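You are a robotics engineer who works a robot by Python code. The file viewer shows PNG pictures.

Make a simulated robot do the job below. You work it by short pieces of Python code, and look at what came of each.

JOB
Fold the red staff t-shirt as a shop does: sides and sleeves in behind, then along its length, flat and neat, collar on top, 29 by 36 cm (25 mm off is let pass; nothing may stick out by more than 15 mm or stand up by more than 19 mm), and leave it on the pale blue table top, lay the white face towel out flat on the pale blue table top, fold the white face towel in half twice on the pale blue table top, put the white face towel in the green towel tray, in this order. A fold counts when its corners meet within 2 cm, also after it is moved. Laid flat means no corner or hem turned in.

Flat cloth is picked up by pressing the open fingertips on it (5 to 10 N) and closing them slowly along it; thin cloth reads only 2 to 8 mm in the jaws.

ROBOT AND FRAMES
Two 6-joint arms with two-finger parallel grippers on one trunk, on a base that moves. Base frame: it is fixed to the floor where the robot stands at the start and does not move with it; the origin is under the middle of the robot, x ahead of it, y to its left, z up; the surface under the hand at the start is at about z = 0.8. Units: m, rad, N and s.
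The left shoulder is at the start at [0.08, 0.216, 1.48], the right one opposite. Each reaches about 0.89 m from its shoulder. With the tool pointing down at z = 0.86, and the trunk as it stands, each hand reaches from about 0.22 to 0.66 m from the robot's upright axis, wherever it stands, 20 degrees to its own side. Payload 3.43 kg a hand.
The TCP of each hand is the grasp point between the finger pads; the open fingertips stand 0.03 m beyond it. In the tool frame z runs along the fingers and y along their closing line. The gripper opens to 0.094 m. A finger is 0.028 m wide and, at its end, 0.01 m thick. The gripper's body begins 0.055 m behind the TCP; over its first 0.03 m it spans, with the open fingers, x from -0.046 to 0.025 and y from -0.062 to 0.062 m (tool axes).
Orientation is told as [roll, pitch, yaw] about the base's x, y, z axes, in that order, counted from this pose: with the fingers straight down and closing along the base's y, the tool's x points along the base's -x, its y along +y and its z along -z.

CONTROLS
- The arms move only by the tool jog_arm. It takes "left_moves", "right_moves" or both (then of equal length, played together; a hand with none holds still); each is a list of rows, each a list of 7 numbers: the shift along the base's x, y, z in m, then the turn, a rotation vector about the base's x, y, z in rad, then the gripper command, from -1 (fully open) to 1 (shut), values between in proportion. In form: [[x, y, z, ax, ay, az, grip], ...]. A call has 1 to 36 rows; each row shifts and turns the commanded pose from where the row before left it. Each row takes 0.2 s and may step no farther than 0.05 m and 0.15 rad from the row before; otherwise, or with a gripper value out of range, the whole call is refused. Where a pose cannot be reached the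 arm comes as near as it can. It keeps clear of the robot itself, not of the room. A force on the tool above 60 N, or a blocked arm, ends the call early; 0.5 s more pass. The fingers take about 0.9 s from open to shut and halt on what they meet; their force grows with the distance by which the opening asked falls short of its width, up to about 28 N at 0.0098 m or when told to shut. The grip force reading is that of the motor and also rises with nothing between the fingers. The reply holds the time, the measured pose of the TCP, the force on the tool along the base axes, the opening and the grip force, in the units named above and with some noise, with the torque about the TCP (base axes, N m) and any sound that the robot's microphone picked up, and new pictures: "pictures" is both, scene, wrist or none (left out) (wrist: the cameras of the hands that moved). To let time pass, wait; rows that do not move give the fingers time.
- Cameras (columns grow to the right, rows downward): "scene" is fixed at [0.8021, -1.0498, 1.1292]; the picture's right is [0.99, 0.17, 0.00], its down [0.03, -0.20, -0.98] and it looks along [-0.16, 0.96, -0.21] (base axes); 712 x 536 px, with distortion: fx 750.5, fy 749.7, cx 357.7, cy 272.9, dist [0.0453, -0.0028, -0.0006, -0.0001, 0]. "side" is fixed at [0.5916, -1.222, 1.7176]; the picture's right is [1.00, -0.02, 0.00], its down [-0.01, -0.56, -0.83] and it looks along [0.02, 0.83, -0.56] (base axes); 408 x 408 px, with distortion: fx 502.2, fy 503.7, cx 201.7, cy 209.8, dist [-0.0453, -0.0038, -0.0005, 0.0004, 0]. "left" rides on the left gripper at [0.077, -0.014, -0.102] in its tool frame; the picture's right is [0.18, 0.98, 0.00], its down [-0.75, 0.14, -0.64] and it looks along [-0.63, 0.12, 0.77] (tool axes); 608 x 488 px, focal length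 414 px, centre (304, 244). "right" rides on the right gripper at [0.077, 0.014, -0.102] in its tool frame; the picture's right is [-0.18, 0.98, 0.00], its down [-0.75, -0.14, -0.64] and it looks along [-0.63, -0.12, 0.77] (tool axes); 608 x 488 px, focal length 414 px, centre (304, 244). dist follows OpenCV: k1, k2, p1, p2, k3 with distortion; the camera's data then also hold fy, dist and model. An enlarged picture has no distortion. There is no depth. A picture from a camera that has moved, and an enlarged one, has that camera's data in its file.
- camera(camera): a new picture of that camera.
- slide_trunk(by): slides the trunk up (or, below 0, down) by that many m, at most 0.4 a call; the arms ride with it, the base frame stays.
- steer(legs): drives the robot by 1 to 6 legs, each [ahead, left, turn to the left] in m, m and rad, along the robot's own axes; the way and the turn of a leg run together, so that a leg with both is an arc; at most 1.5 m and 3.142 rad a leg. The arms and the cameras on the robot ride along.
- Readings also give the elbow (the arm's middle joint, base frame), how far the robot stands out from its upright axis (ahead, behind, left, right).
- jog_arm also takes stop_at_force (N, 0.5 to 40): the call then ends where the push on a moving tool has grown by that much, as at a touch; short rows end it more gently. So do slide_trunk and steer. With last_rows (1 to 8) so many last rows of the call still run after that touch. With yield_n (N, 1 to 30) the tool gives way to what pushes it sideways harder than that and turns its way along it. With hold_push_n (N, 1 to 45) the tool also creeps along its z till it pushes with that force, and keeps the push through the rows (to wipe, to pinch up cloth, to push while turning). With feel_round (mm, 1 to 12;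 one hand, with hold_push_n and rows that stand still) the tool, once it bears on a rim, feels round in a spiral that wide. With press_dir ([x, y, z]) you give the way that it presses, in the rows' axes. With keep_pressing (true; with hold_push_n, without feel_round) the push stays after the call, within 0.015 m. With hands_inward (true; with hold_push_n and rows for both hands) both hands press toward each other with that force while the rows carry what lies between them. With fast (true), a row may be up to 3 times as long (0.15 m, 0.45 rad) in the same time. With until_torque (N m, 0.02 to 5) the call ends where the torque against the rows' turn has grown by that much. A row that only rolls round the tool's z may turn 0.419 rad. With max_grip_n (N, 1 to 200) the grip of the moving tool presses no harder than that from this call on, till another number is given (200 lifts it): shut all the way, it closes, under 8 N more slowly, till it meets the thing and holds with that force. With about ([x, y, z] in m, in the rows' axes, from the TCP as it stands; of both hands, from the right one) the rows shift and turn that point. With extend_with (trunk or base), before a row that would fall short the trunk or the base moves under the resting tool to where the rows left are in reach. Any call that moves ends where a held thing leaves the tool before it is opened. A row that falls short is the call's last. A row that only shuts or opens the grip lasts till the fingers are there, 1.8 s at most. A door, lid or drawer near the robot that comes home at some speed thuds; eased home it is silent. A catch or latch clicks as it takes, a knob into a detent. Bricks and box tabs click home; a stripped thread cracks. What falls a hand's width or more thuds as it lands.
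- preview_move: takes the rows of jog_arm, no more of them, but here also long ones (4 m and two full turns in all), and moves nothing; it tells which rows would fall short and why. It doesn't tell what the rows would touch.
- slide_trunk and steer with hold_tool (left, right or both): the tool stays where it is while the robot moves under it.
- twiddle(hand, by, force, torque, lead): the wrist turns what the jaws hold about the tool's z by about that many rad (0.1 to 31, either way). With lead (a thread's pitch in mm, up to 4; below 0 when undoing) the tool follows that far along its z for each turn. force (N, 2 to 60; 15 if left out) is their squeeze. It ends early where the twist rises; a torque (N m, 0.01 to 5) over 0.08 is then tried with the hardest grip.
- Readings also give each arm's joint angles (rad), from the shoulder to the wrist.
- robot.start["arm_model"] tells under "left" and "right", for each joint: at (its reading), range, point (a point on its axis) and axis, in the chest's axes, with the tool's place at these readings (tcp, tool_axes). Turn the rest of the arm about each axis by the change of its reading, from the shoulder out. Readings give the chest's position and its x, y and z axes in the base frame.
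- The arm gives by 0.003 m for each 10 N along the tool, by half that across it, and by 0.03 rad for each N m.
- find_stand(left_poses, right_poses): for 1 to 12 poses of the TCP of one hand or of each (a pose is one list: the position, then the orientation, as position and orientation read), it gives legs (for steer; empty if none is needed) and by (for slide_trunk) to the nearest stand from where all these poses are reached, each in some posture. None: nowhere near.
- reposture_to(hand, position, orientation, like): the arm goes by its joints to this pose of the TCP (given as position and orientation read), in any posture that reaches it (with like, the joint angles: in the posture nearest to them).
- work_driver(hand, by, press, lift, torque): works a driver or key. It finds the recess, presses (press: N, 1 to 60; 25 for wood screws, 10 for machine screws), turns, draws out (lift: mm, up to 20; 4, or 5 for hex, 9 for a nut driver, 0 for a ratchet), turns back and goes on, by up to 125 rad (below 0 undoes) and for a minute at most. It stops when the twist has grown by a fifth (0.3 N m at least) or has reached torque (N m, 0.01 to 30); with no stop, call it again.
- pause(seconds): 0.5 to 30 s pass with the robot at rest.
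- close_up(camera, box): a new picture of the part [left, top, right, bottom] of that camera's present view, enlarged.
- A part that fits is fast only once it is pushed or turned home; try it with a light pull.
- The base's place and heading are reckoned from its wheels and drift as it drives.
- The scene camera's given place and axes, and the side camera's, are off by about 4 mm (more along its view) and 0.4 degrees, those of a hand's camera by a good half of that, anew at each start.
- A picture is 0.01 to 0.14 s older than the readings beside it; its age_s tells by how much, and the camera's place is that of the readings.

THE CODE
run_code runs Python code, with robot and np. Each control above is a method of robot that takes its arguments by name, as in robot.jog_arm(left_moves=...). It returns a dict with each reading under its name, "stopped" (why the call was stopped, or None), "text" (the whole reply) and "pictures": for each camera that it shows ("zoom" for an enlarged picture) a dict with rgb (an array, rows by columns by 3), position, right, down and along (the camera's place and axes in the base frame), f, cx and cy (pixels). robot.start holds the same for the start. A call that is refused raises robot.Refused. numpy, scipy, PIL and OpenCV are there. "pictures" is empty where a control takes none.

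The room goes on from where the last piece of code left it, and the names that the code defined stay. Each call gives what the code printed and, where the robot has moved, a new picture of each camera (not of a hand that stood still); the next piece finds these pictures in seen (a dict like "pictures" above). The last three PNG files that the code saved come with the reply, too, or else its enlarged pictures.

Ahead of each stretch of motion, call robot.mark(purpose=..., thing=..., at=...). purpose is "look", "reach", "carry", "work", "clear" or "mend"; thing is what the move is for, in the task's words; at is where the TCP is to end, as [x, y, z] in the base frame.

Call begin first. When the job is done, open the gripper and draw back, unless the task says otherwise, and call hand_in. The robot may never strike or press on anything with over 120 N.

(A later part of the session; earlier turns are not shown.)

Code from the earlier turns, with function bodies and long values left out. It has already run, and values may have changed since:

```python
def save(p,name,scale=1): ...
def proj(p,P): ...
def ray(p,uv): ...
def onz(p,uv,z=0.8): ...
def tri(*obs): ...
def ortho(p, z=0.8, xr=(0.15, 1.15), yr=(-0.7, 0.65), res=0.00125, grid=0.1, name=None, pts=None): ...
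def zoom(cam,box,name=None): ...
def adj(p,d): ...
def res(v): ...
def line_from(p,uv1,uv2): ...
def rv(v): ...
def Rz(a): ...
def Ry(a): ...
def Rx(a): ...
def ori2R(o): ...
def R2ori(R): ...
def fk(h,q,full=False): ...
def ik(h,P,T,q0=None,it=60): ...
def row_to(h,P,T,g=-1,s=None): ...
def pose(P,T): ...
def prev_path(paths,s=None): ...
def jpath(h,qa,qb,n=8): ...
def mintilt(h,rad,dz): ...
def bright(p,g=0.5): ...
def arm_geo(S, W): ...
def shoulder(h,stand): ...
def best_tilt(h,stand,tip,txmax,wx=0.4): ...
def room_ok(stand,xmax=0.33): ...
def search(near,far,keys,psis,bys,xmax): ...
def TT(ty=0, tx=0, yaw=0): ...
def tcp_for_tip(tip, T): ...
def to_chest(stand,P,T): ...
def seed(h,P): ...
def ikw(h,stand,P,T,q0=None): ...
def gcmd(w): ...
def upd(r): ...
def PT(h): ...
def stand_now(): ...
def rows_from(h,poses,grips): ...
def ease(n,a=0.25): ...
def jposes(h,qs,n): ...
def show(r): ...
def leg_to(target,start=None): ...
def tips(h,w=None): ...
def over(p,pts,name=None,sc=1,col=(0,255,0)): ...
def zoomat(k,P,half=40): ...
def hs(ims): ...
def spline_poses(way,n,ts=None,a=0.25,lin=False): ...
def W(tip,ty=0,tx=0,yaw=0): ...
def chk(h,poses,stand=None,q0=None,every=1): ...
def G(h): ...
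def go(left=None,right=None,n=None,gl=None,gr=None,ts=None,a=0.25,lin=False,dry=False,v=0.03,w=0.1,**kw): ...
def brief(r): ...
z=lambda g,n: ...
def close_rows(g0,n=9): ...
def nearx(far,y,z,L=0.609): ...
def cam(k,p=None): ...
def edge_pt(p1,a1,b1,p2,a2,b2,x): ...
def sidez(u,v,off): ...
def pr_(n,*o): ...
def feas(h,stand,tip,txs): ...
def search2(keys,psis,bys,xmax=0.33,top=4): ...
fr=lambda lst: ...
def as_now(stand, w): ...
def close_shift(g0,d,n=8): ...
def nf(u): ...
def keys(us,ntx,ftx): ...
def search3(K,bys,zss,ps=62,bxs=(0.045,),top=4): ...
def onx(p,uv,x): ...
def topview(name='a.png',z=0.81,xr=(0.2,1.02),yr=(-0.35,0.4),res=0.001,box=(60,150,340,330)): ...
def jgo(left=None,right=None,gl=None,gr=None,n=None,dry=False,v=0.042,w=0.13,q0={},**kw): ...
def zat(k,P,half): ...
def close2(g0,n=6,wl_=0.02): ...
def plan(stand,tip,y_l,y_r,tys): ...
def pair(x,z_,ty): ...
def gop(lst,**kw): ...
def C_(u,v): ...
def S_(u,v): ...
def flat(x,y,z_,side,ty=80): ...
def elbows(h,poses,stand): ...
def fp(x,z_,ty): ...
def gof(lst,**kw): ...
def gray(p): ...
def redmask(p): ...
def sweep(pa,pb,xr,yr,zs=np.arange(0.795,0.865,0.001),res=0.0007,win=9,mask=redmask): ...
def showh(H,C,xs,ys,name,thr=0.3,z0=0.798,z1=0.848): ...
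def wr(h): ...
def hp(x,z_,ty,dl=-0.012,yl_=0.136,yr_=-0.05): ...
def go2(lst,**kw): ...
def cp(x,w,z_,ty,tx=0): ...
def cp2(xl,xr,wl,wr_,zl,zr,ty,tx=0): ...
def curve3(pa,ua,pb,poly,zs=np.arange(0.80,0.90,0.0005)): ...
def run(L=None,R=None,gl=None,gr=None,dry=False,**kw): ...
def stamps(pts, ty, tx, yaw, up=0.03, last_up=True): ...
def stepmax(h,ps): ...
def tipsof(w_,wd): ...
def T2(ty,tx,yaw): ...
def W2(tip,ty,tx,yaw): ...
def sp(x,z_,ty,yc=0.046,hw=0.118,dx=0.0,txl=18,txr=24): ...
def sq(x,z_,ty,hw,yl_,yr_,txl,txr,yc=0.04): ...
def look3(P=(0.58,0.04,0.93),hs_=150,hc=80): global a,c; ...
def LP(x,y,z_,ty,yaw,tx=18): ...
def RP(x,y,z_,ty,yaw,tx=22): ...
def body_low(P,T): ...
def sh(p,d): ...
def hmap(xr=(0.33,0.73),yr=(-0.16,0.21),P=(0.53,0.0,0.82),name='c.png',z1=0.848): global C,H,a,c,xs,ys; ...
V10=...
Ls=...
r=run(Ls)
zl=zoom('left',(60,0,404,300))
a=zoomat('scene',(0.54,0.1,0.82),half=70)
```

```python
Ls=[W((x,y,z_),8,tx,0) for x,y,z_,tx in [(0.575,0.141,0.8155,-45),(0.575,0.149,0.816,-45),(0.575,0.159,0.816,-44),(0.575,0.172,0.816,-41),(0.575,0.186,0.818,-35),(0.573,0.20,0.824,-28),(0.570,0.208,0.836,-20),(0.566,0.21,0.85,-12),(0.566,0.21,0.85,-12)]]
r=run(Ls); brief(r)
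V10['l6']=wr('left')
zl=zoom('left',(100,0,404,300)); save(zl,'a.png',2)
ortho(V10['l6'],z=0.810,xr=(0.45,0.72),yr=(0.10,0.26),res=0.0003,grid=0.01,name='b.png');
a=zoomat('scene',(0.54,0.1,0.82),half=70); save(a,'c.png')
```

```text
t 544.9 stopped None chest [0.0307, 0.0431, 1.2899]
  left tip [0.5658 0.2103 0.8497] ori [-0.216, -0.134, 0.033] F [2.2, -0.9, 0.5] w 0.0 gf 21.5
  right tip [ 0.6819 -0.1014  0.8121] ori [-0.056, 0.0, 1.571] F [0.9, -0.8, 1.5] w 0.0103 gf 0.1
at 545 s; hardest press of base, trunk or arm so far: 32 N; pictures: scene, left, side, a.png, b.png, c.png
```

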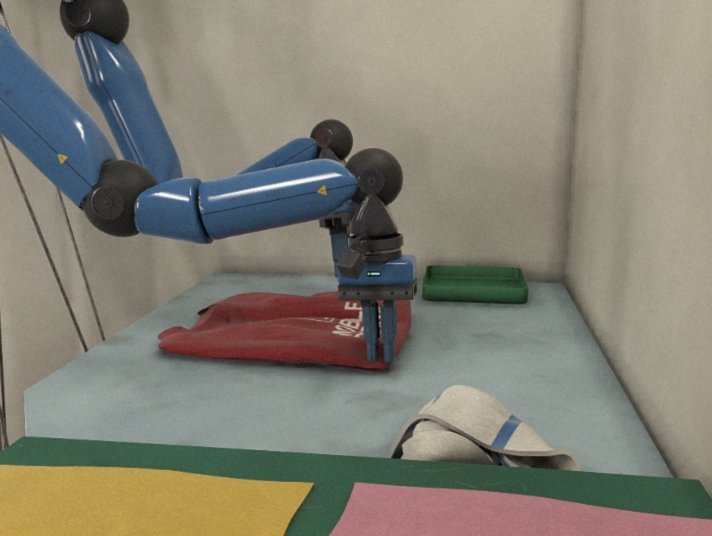

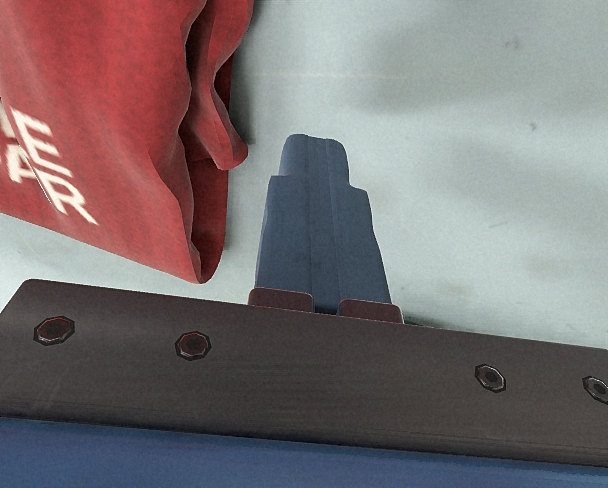

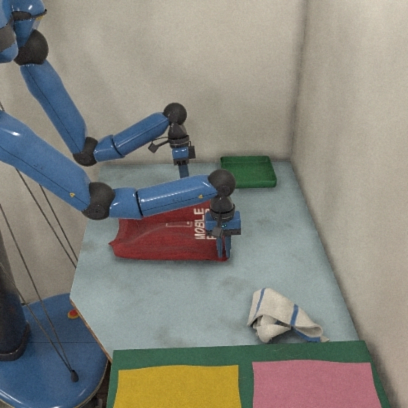

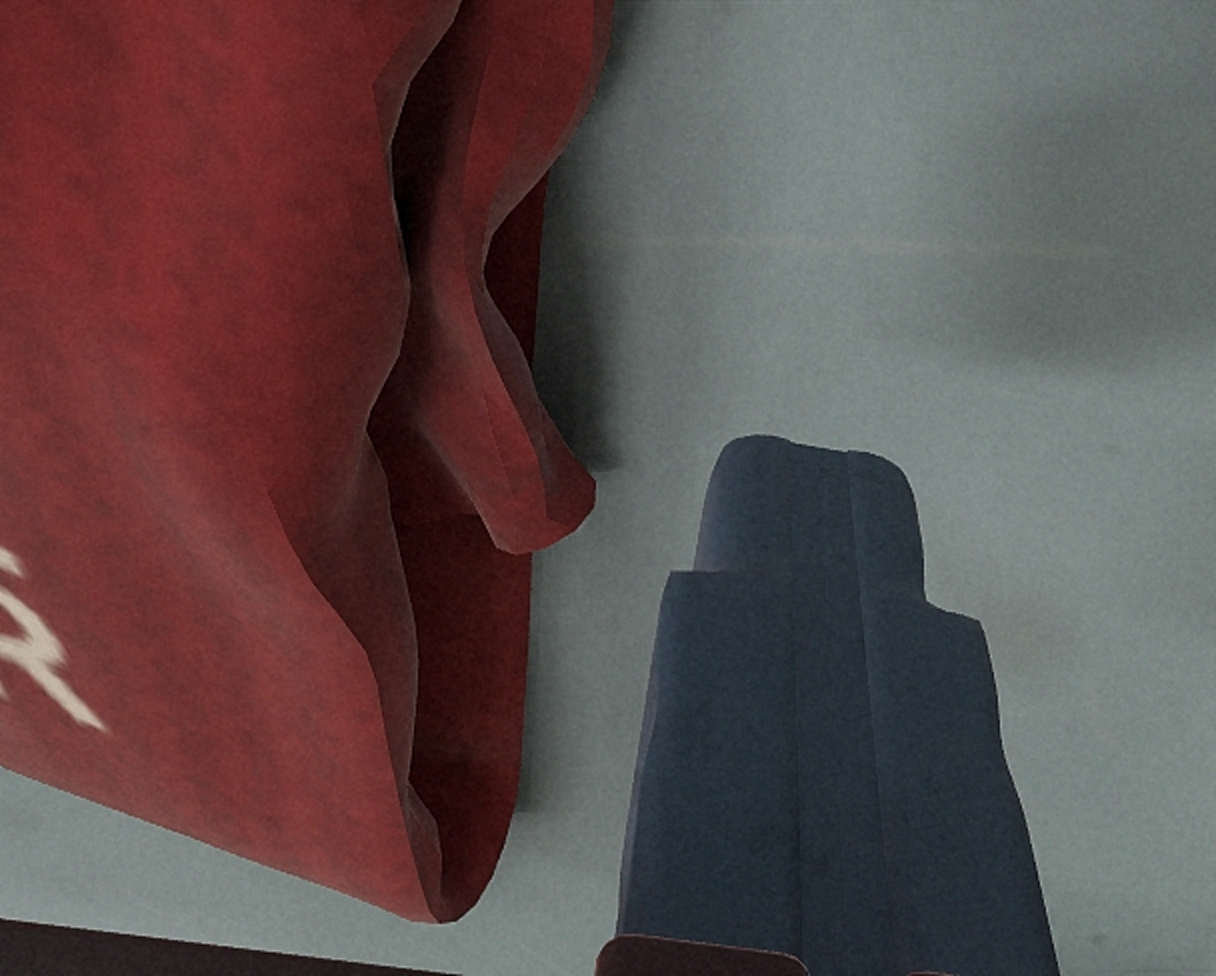

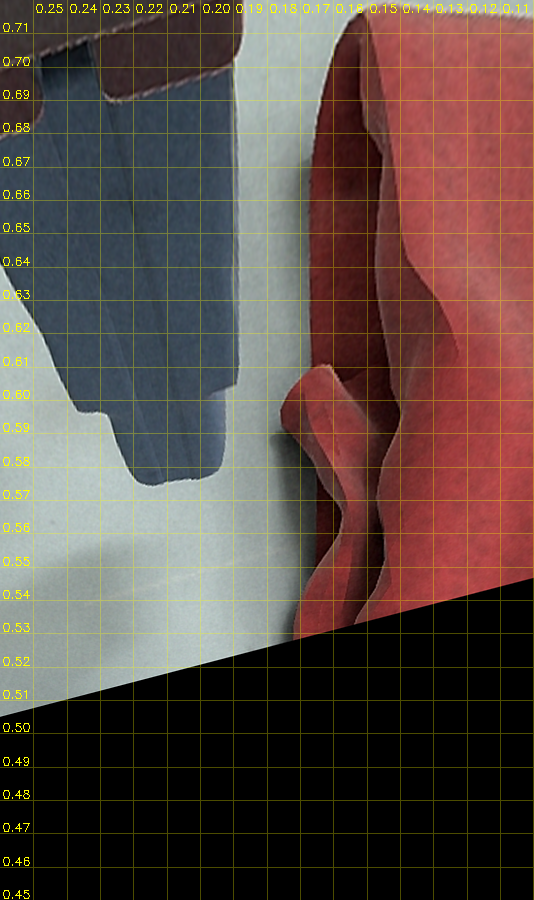

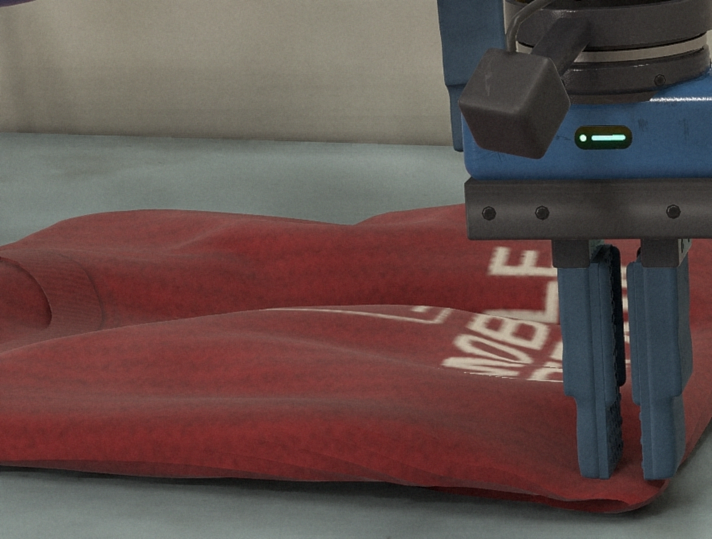

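```python
robot.mark(purpose='work',thing='red staff t-shirt',at=[0.69,0.03,0.84])
g=gcmd(0.012)
Lp=[(0.686,0.150,0.8075),(0.688,0.115,0.8075),(0.689,0.080,0.806)]
Rp=[(0.684,-0.070,0.8075),(0.686,-0.040,0.807)]
L0=spline_poses([PT('left'),W((0.63,0.175,0.865),5,-4,0),W((0.686,0.150,0.845),3,0,0)],6)
Ls=L0+[W((0.686,0.150,0.828),3,0,0)]+stamps(Lp,3,0,0,up=0.04)
R0_=[W((0.682,-0.102,z_),3,0,90) for z_ in (0.809,0.8075,0.8075,0.8075,0.835)]+[W((0.683,-0.085,0.85),3,0,90),W((0.684,-0.070,0.84),3,0,90)]
Rs=R0_+stamps(Rp,3,0,90,up=0.04)
Rs+=[W((0.67,-0.06,0.86),3,0,90),W((0.645,-0.085,0.87),3,0,90),W((0.63,-0.092,0.87),3,0,90)]
Ls+=[W((0.675,0.11,0.865),3,0,0),W((0.655,0.135,0.875),3,0,0),W((0.648,0.14,0.875),3,0,0)]
print(len(Ls),len(Rs))
r=run(Ls,Rs,gl=g); brief(r)
if r:
    a=zoomat('scene',(0.54,0.0,0.82),half=100); save(a,'a.png',2)
    c=zoomat('side',(0.53,0.03,0.82),half=62); save(c,'b.png',2)
```

```text
26 20
t 550.5 stopped None chest [0.0312, 0.0423, 1.2899]
  left tip [0.648  0.1397 0.8748] ori [0.002, -0.052, -0.004] F [2.3, -0.4, 1.5] w 0.0119 gf 0.0
  right tip [ 0.6303 -0.0927  0.8692] ori [-0.047, 0.002, 1.571] F [1.4, 0.4, -0.2] w 0.0103 gf 0.0
at 551 s; hardest press of base, trunk or arm so far: 32 N; pictures: scene, right, left, side, a.png, b.png
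```

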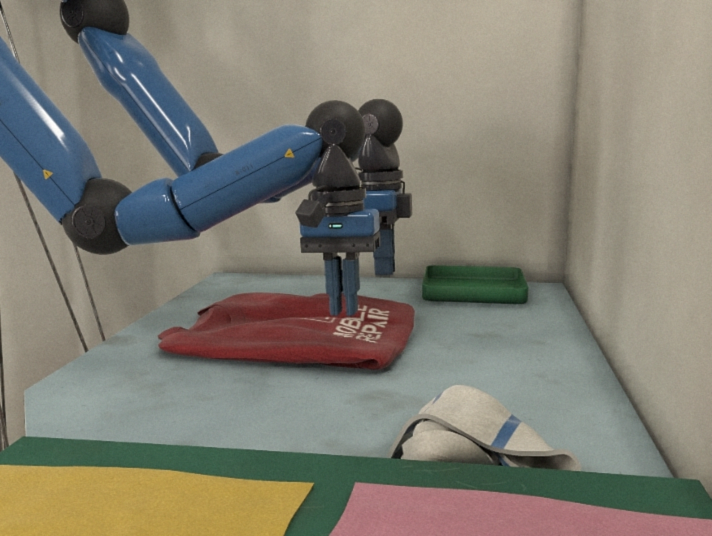

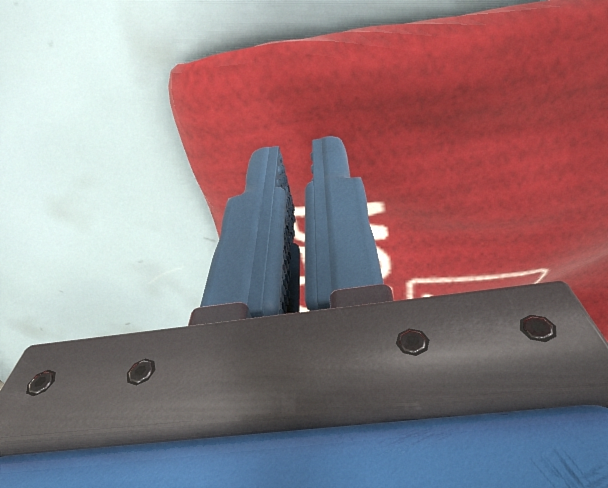

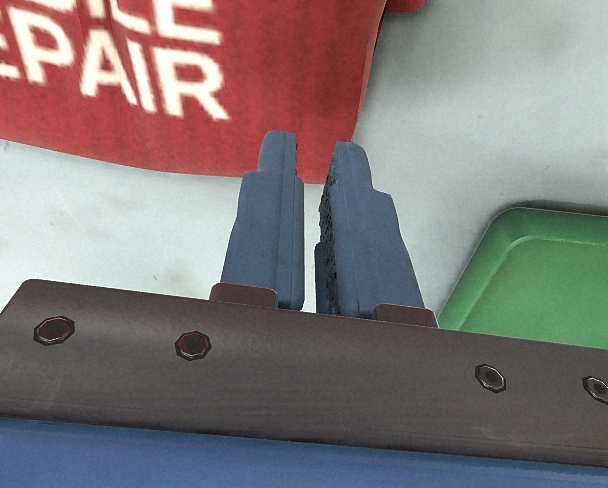

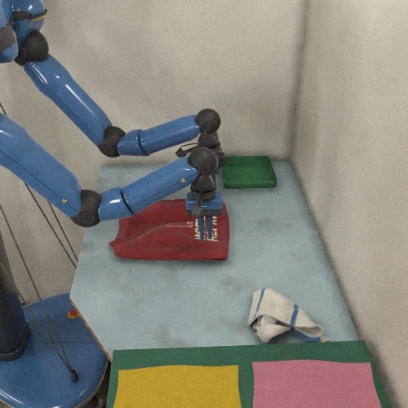

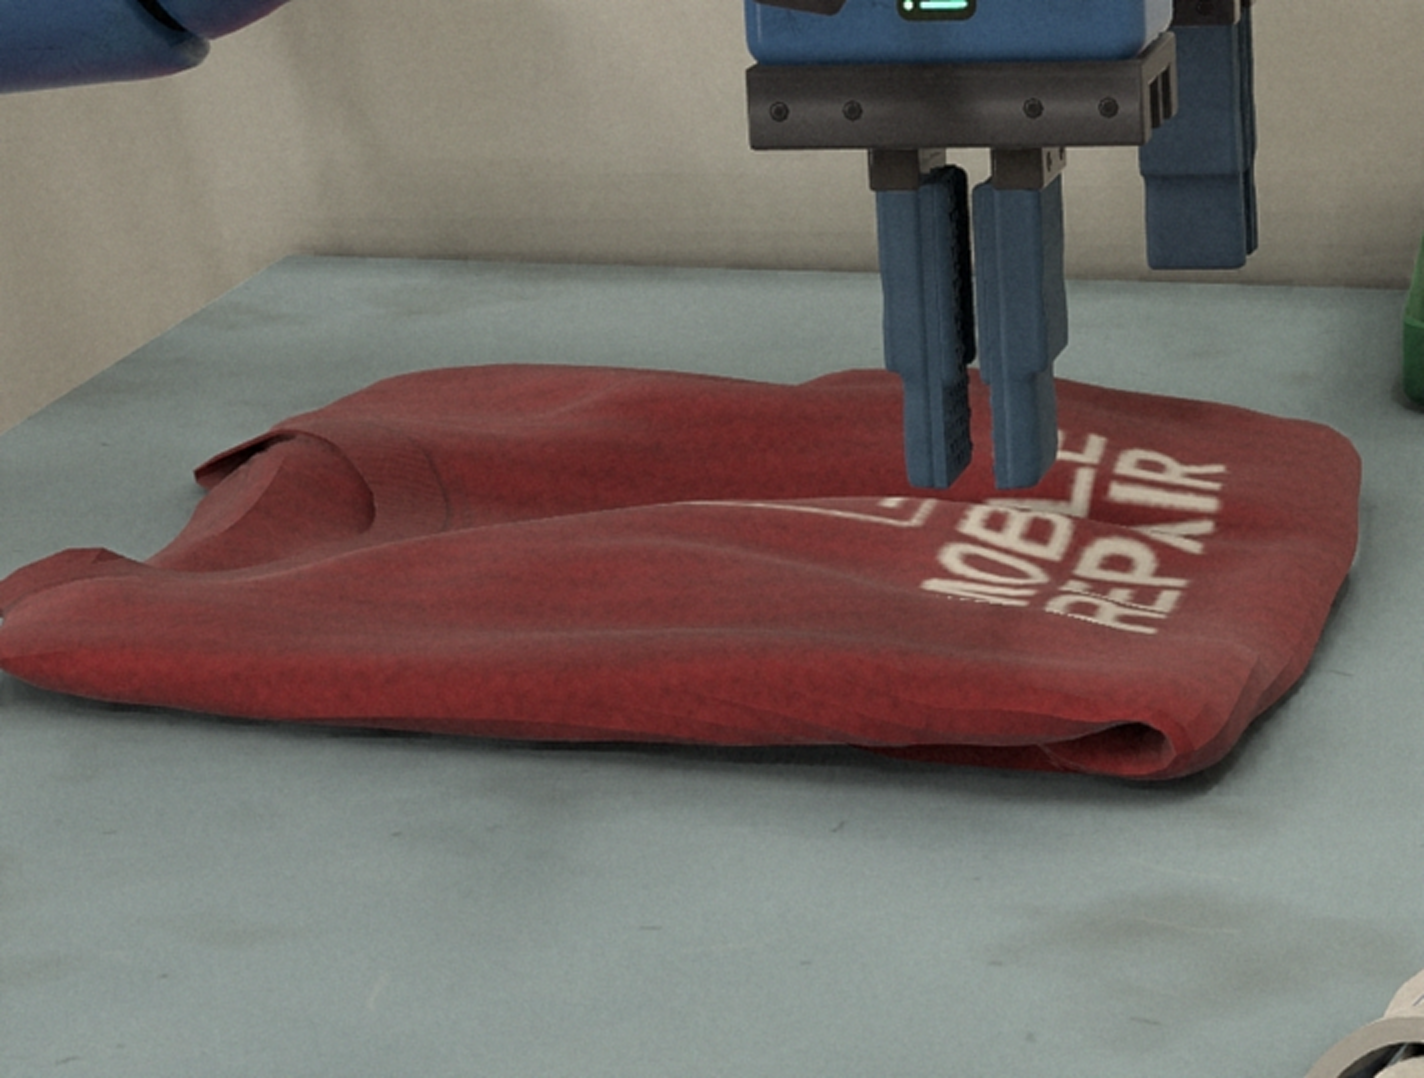

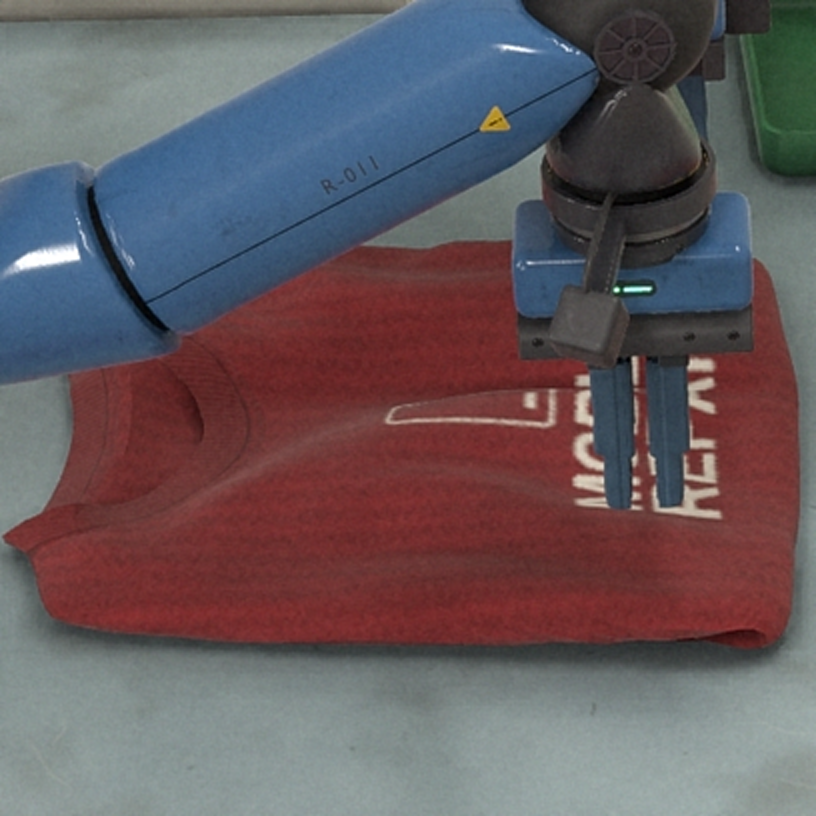

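```python
pr=wr('right'); ortho(pr,z=0.818,xr=(0.45,0.75),yr=(-0.17,0.0),res=0.0004,grid=0.01,name='c.png')
Lp=[(0.612,0.135,0.811),(0.575,0.135,0.812),(0.590,0.100,0.812),(0.550,0.105,0.812)]
Ls=[W((0.625,0.139,0.862),4,0,0),W((0.612,0.139,0.845),5,0,0),W((0.612,0.137,0.83),5,0,0)]+stamps(Lp,5,0,0,up=0.04)
Ls+=[W((0.555,0.13,0.862),7,0,0),W((0.56,0.165,0.872),9,-2,0),W((0.56,0.185,0.875),10,-4,0)]
Rs=[PT('right')]*(len(Ls)-5)+spline_poses([PT('right'),W((0.595,0.012,0.862),5,0,90)],5)
r=run(Ls,Rs); brief(r)
if r:
    V10['l7']=wr('left')
    ortho(V10['l7'],z=0.815,xr=(0.45,0.74),yr=(0.08,0.24),res=0.0004,grid=0.01,name='b.png')
    a=zoomat('scene',(0.54,0.0,0.82),half=100); save(a,'a.png',2)
```

```text
n 28 left hand would fall short: row 26 (row 26: joint 5 at its end (1 is at the shoulder); short by 0.007 m and 0.0 rad; another posture of the arm reaches the last pose; with extend_with the robot looks for a place from which the rows are in reach)
not moved
at 551 s; hardest press of base, trunk or arm so far: 32 N; pictures: scene, side, c.png
```

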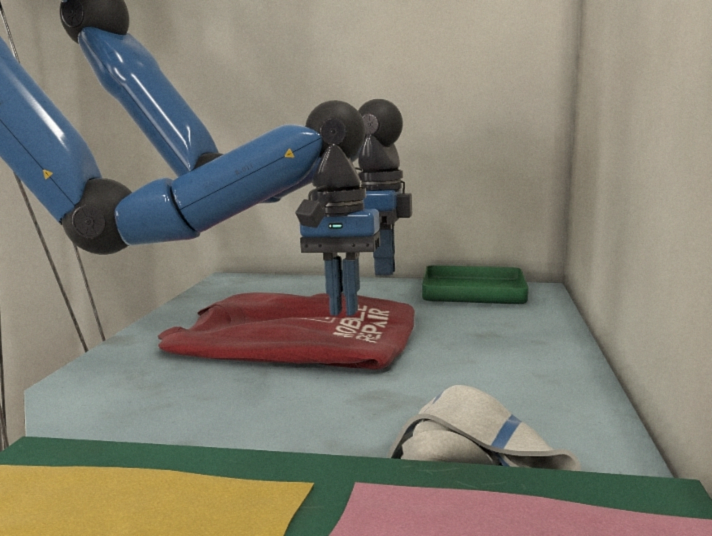

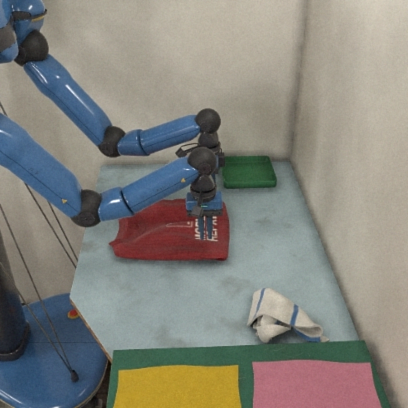

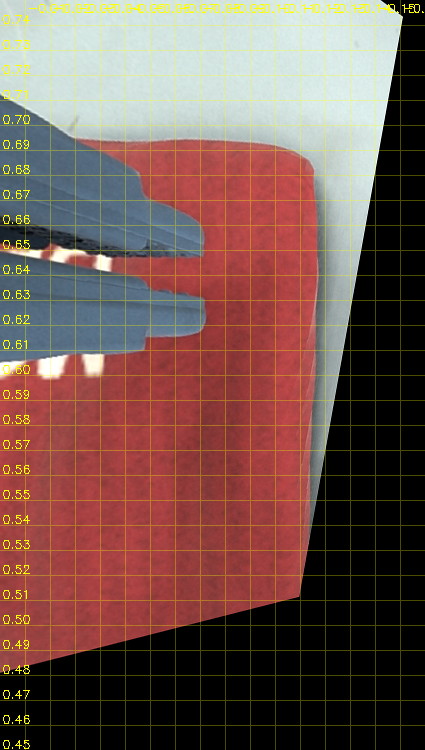

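```python
Ls=[W((0.625,0.139,0.862),4,0,0),W((0.612,0.139,0.845),5,0,0),W((0.612,0.137,0.83),5,0,0)]+stamps(Lp,[5,6,6,8],0,0,up=0.04)
Ls+=[W((0.555,0.13,0.858),13,0,0),W((0.56,0.165,0.868),16,-2,0),W((0.56,0.185,0.872),17,-4,0)]
Rs=[PT('right')]*(len(Ls)-5)+spline_poses([PT('right'),W((0.595,0.012,0.862),8,0,90)],5)
r=run(Ls,Rs); brief(r)
if r:
    V10['l7']=wr('left')
    ortho(V10['l7'],z=0.815,xr=(0.45,0.74),yr=(0.08,0.24),res=0.0004,grid=0.02,name='b.png')
    a=zoomat('scene',(0.54,0.0,0.82),half=100); save(a,'a.png',2)
```

```text
t 556.6 stopped None chest [0.0309, 0.0426, 1.2899]
  left tip [0.5596 0.1857 0.8724] ori [-0.077, -0.298, 0.023] F [1.8, -1.2, 0.0] w 0.0119 gf 0.2
  right tip [0.5948 0.0123 0.8623] ori [-0.143, -0.003, 1.571] F [0.6, 0.1, -2.1] w 0.0103 gf 0.1
at 557 s; hardest press of base, trunk or arm so far: 32 N; pictures: scene, right, left, side, b.png, a.png
```

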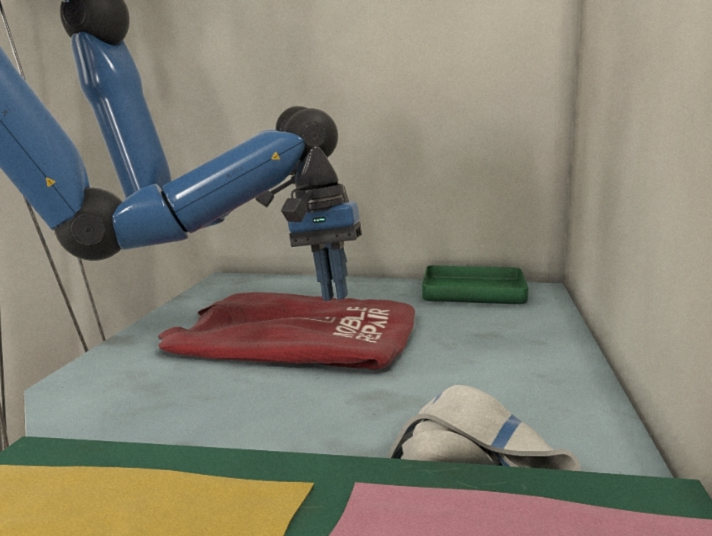

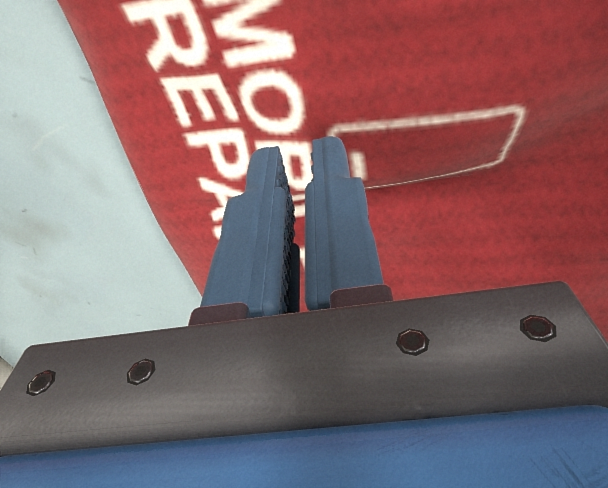

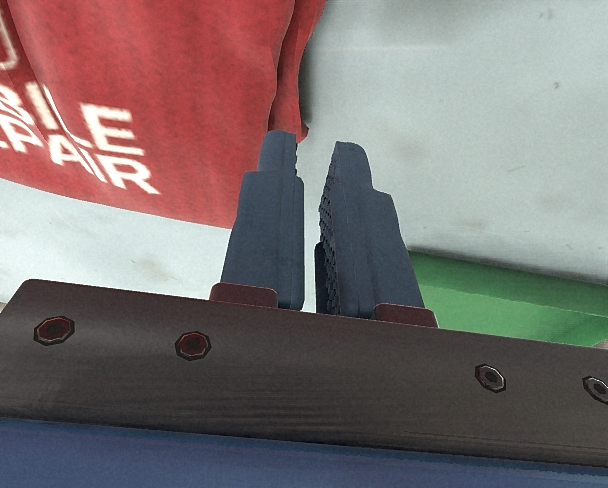

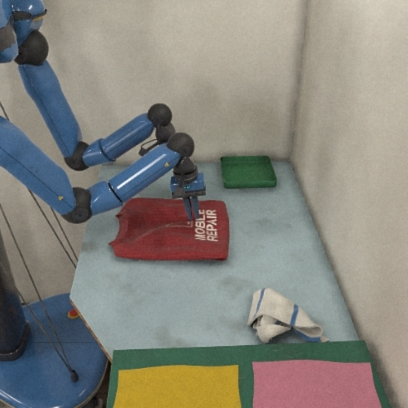

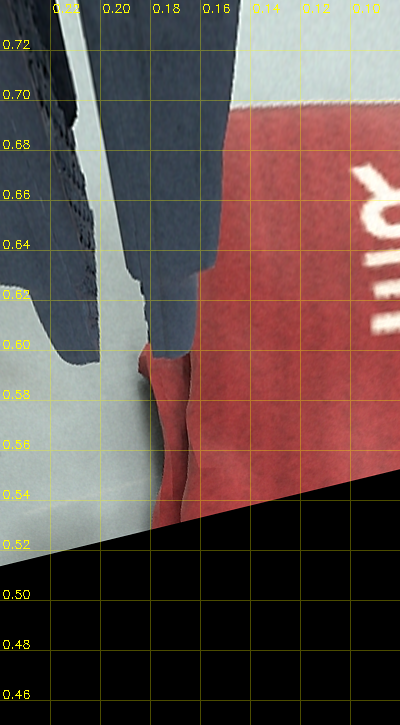

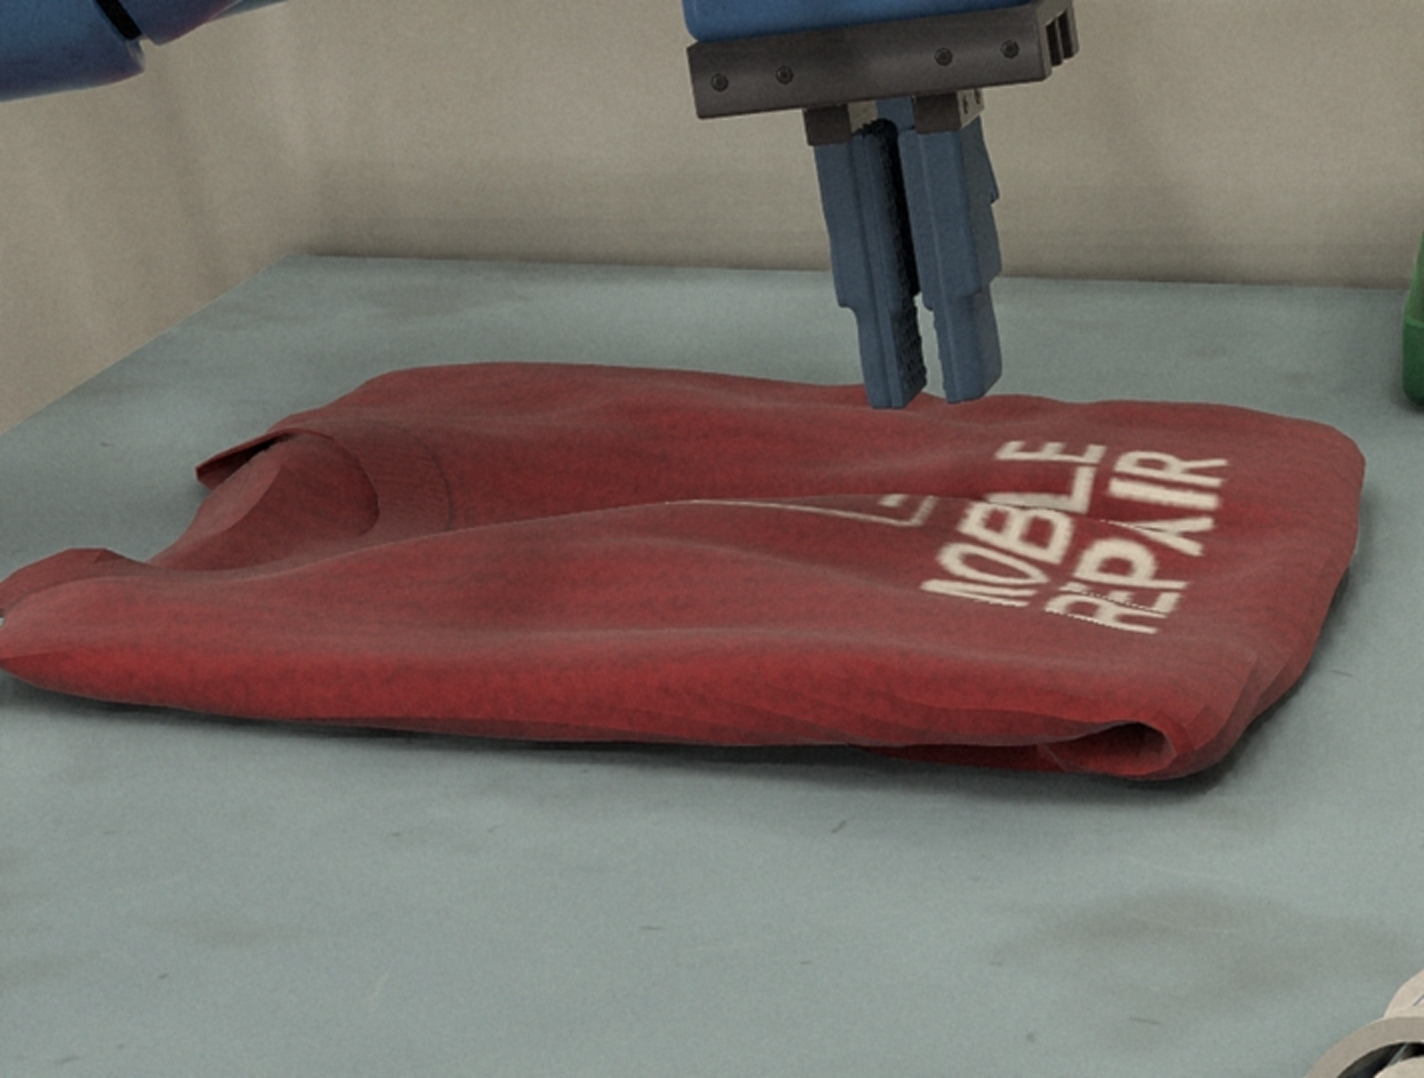

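```python
hmap()
zl=zoom('left',(200,0,400,160)); save(zl,'a.png',1.5)
```

```text
at 557 s; hardest press of base, trunk or arm so far: 32 N; pictures: c.png, a.png
```

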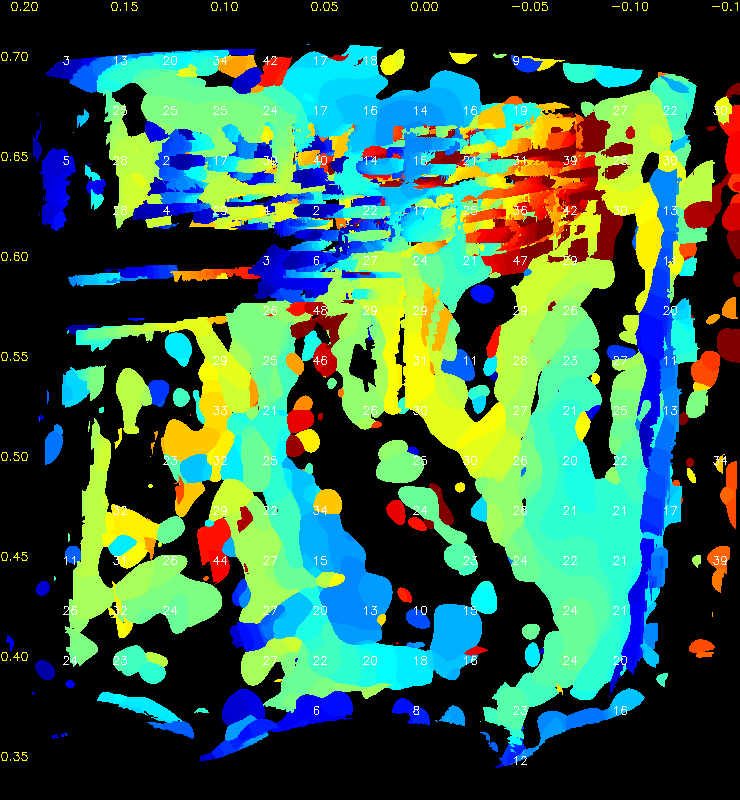

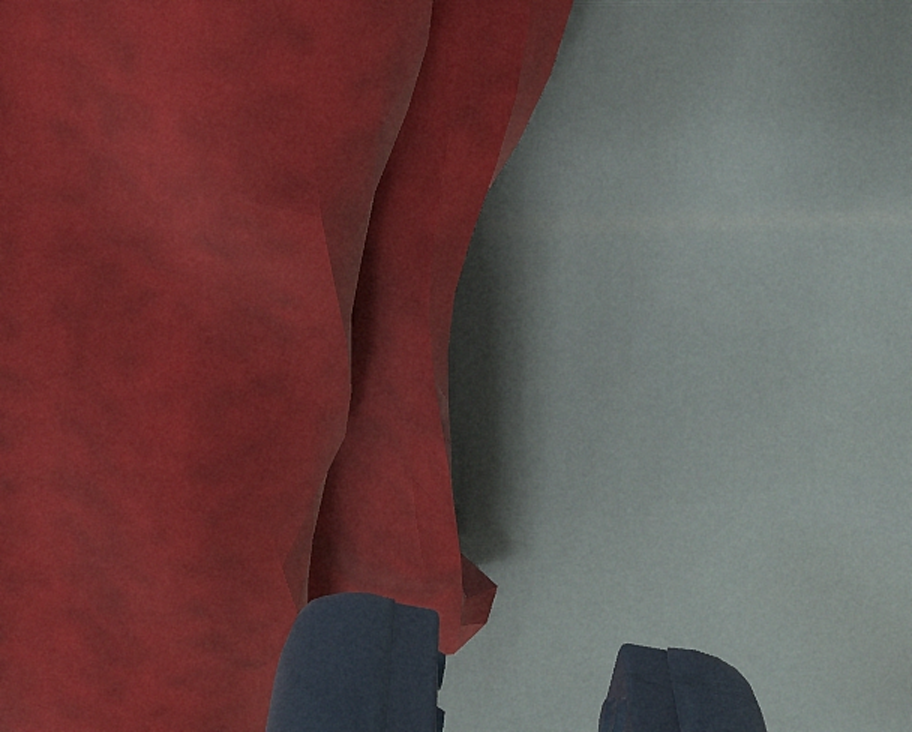

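```python
robot.mark(purpose='mend',thing='left sleeve of the red staff t-shirt',at=[0.595,0.16,0.835])
way=[(0.578,0.203,0.848,13,-8),(0.595,0.208,0.822,9,-12),(0.598,0.202,0.807,8,-15),(0.598,0.191,0.806,8,-20),(0.598,0.180,0.809,8,-26),(0.598,0.170,0.812,8,-32),(0.598,0.160,0.8135,8,-38),(0.598,0.150,0.8145,8,-42),(0.598,0.142,0.815,8,-45),(0.598,0.139,0.815,8,-45),
     (0.598,0.146,0.816,8,-45),(0.598,0.160,0.816,8,-43),(0.598,0.177,0.816,8,-38),(0.594,0.196,0.818,9,-31),(0.575,0.209,0.818,10,-24),(0.545,0.212,0.814,11,-18),(0.522,0.210,0.808,12,-14),(0.522,0.210,0.808,12,-14)]
Ls=[W((x,y,z_),ty,tx,0) for x,y,z_,ty,tx in way]
Rs=[W((0.588,0.014,z_),8,0,90) for z_ in (0.84,0.822,0.812,0.809)]
r=run(Ls,Rs,gl=1.0); brief(r)
if r:
    V10['l8']=wr('left')
    ortho(V10['l8'],z=0.813,xr=(0.42,0.70),yr=(0.10,0.24),res=0.0003,grid=0.01,name='b.png')
    zl=zoom('left',(100,0,404,300)); save(zl,'a.png',2)
```

```text
t 560.6 stopped None chest [0.0309, 0.0428, 1.2899]
  left tip [0.5222 0.2093 0.8081] ori [-0.244, -0.199, 0.052] F [1.4, 0.9, 0.7] w 0.0 gf 21.6
  right tip [0.5877 0.0139 0.81  ] ori [-0.138, 0.002, 1.569] F [0.8, -0.2, 2.7] w 0.01 gf 0.1
at 561 s; hardest press of base, trunk or arm so far: 32 N; pictures: scene, right, left, side, b.png, a.png
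```

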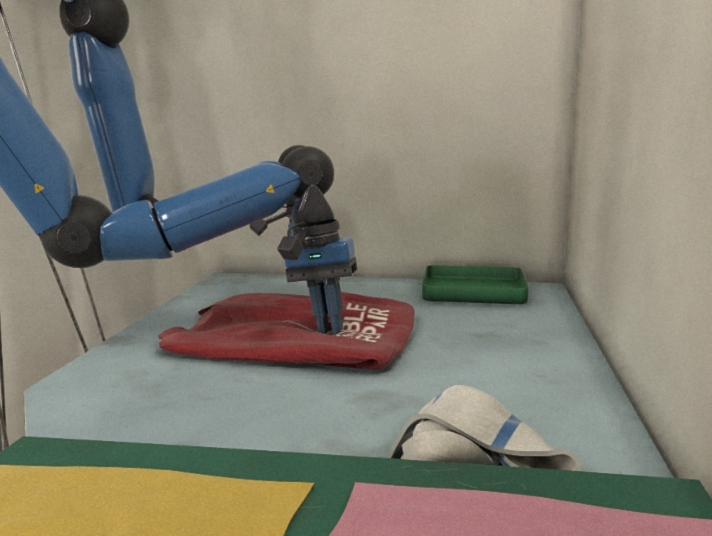

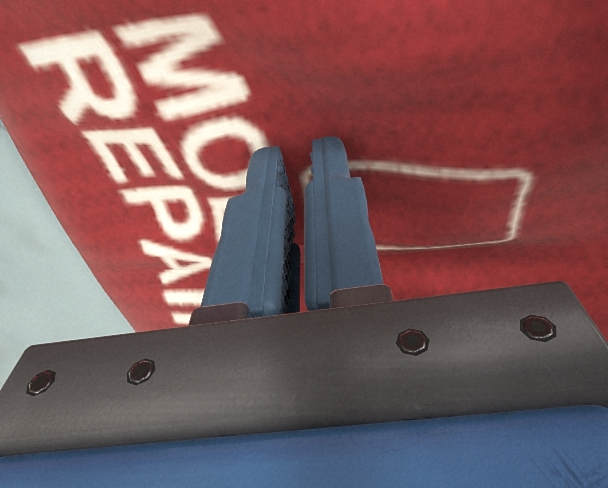

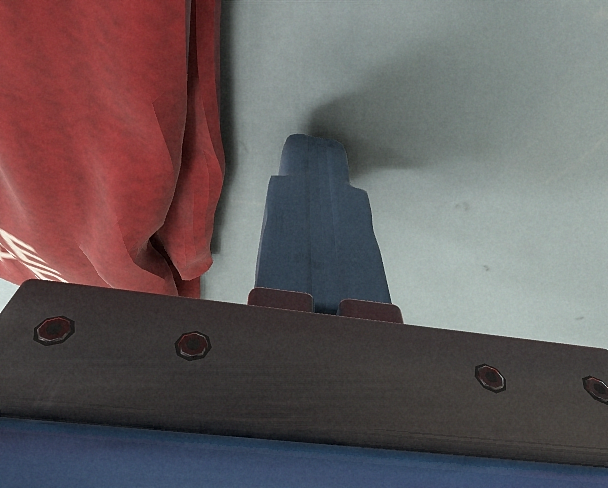

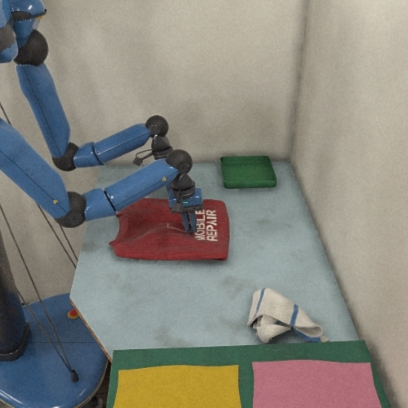

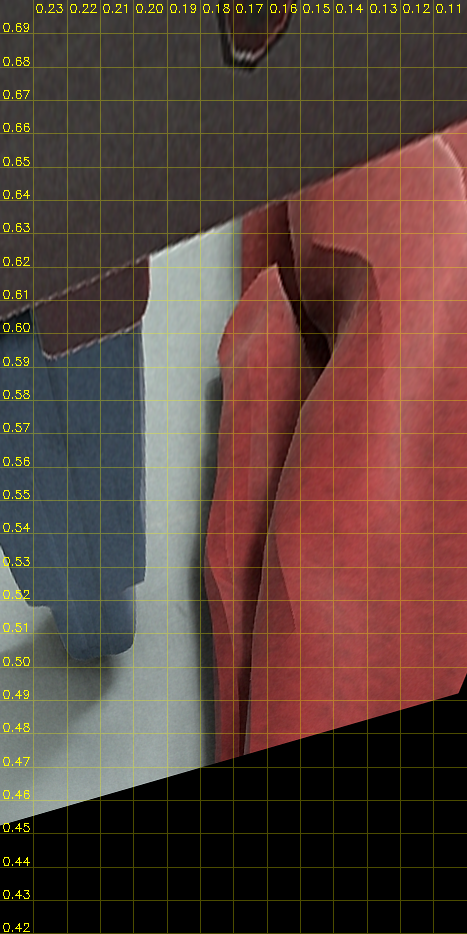

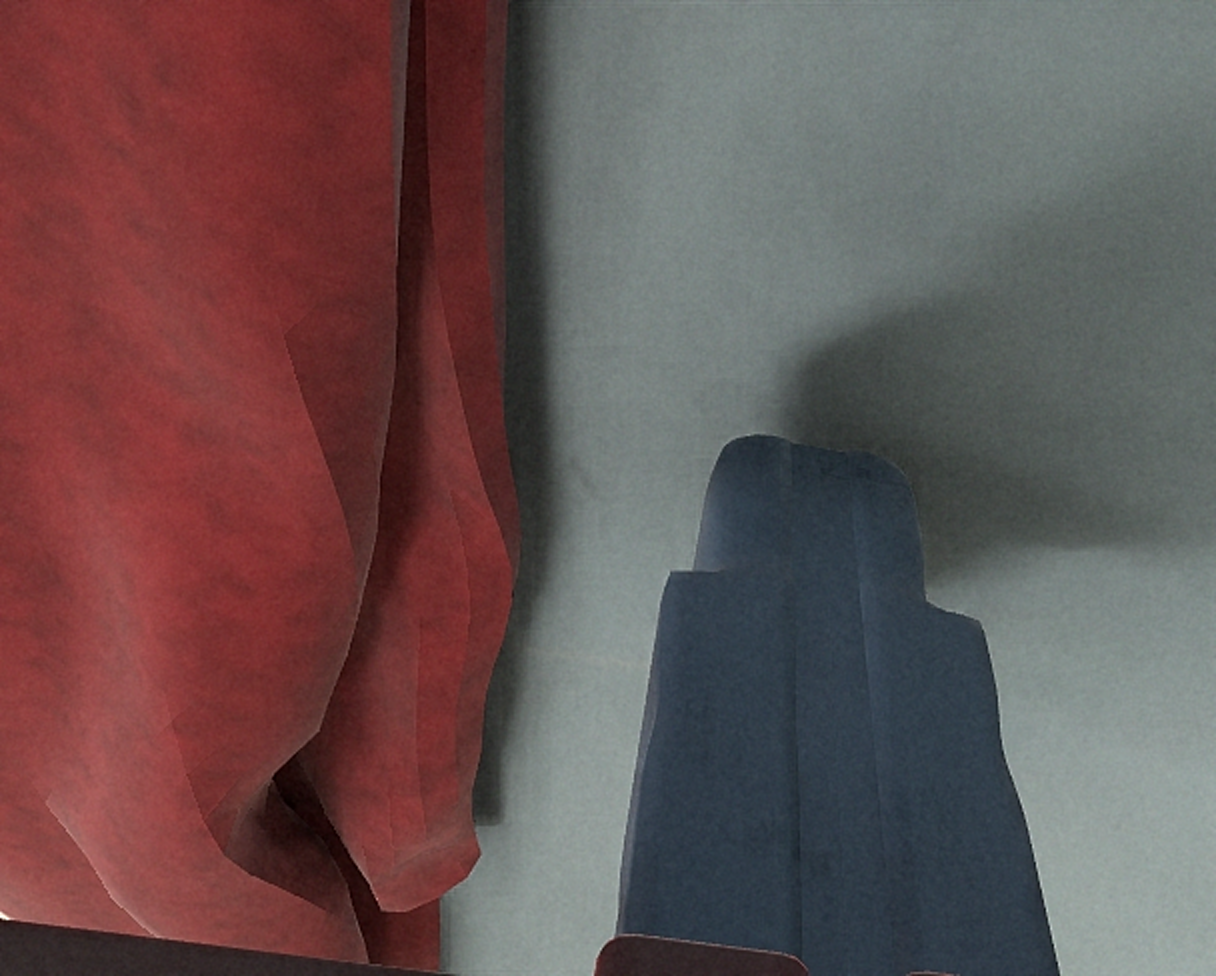

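```python
robot.mark(purpose='work',thing='red staff t-shirt',at=[0.597,0.15,0.85])
r=go(left=[W((0.55,0.205,0.845),12,-8,0),W((0.585,0.16,0.862),10,-4,0),W((0.597,0.118,0.852),8,-3,0)],gl=gcmd(0.004),v=0.03); brief(r)
if r:
    V10['l9']=wr('left'); save(V10['l9'],'a.png',2)
    a=zoomat('scene',(0.58,0.12,0.83),half=50); save(a,'b.png',1.5)
```

```text
t 562.9 stopped None chest [0.0306, 0.0426, 1.2899]
  left tip [0.5976 0.1187 0.8519] ori [-0.052, -0.145, 0.009] F [2.9, 0.5, 1.4] w 0.0041 gf 0.0
  right tip [0.5875 0.0139 0.8101] ori [-0.138, 0.002, 1.569] F [0.4, -0.3, 2.8] w 0.01 gf 0.1
at 563 s; hardest press of base, trunk or arm so far: 32 N; pictures: scene, left, side, a.png, b.png
```

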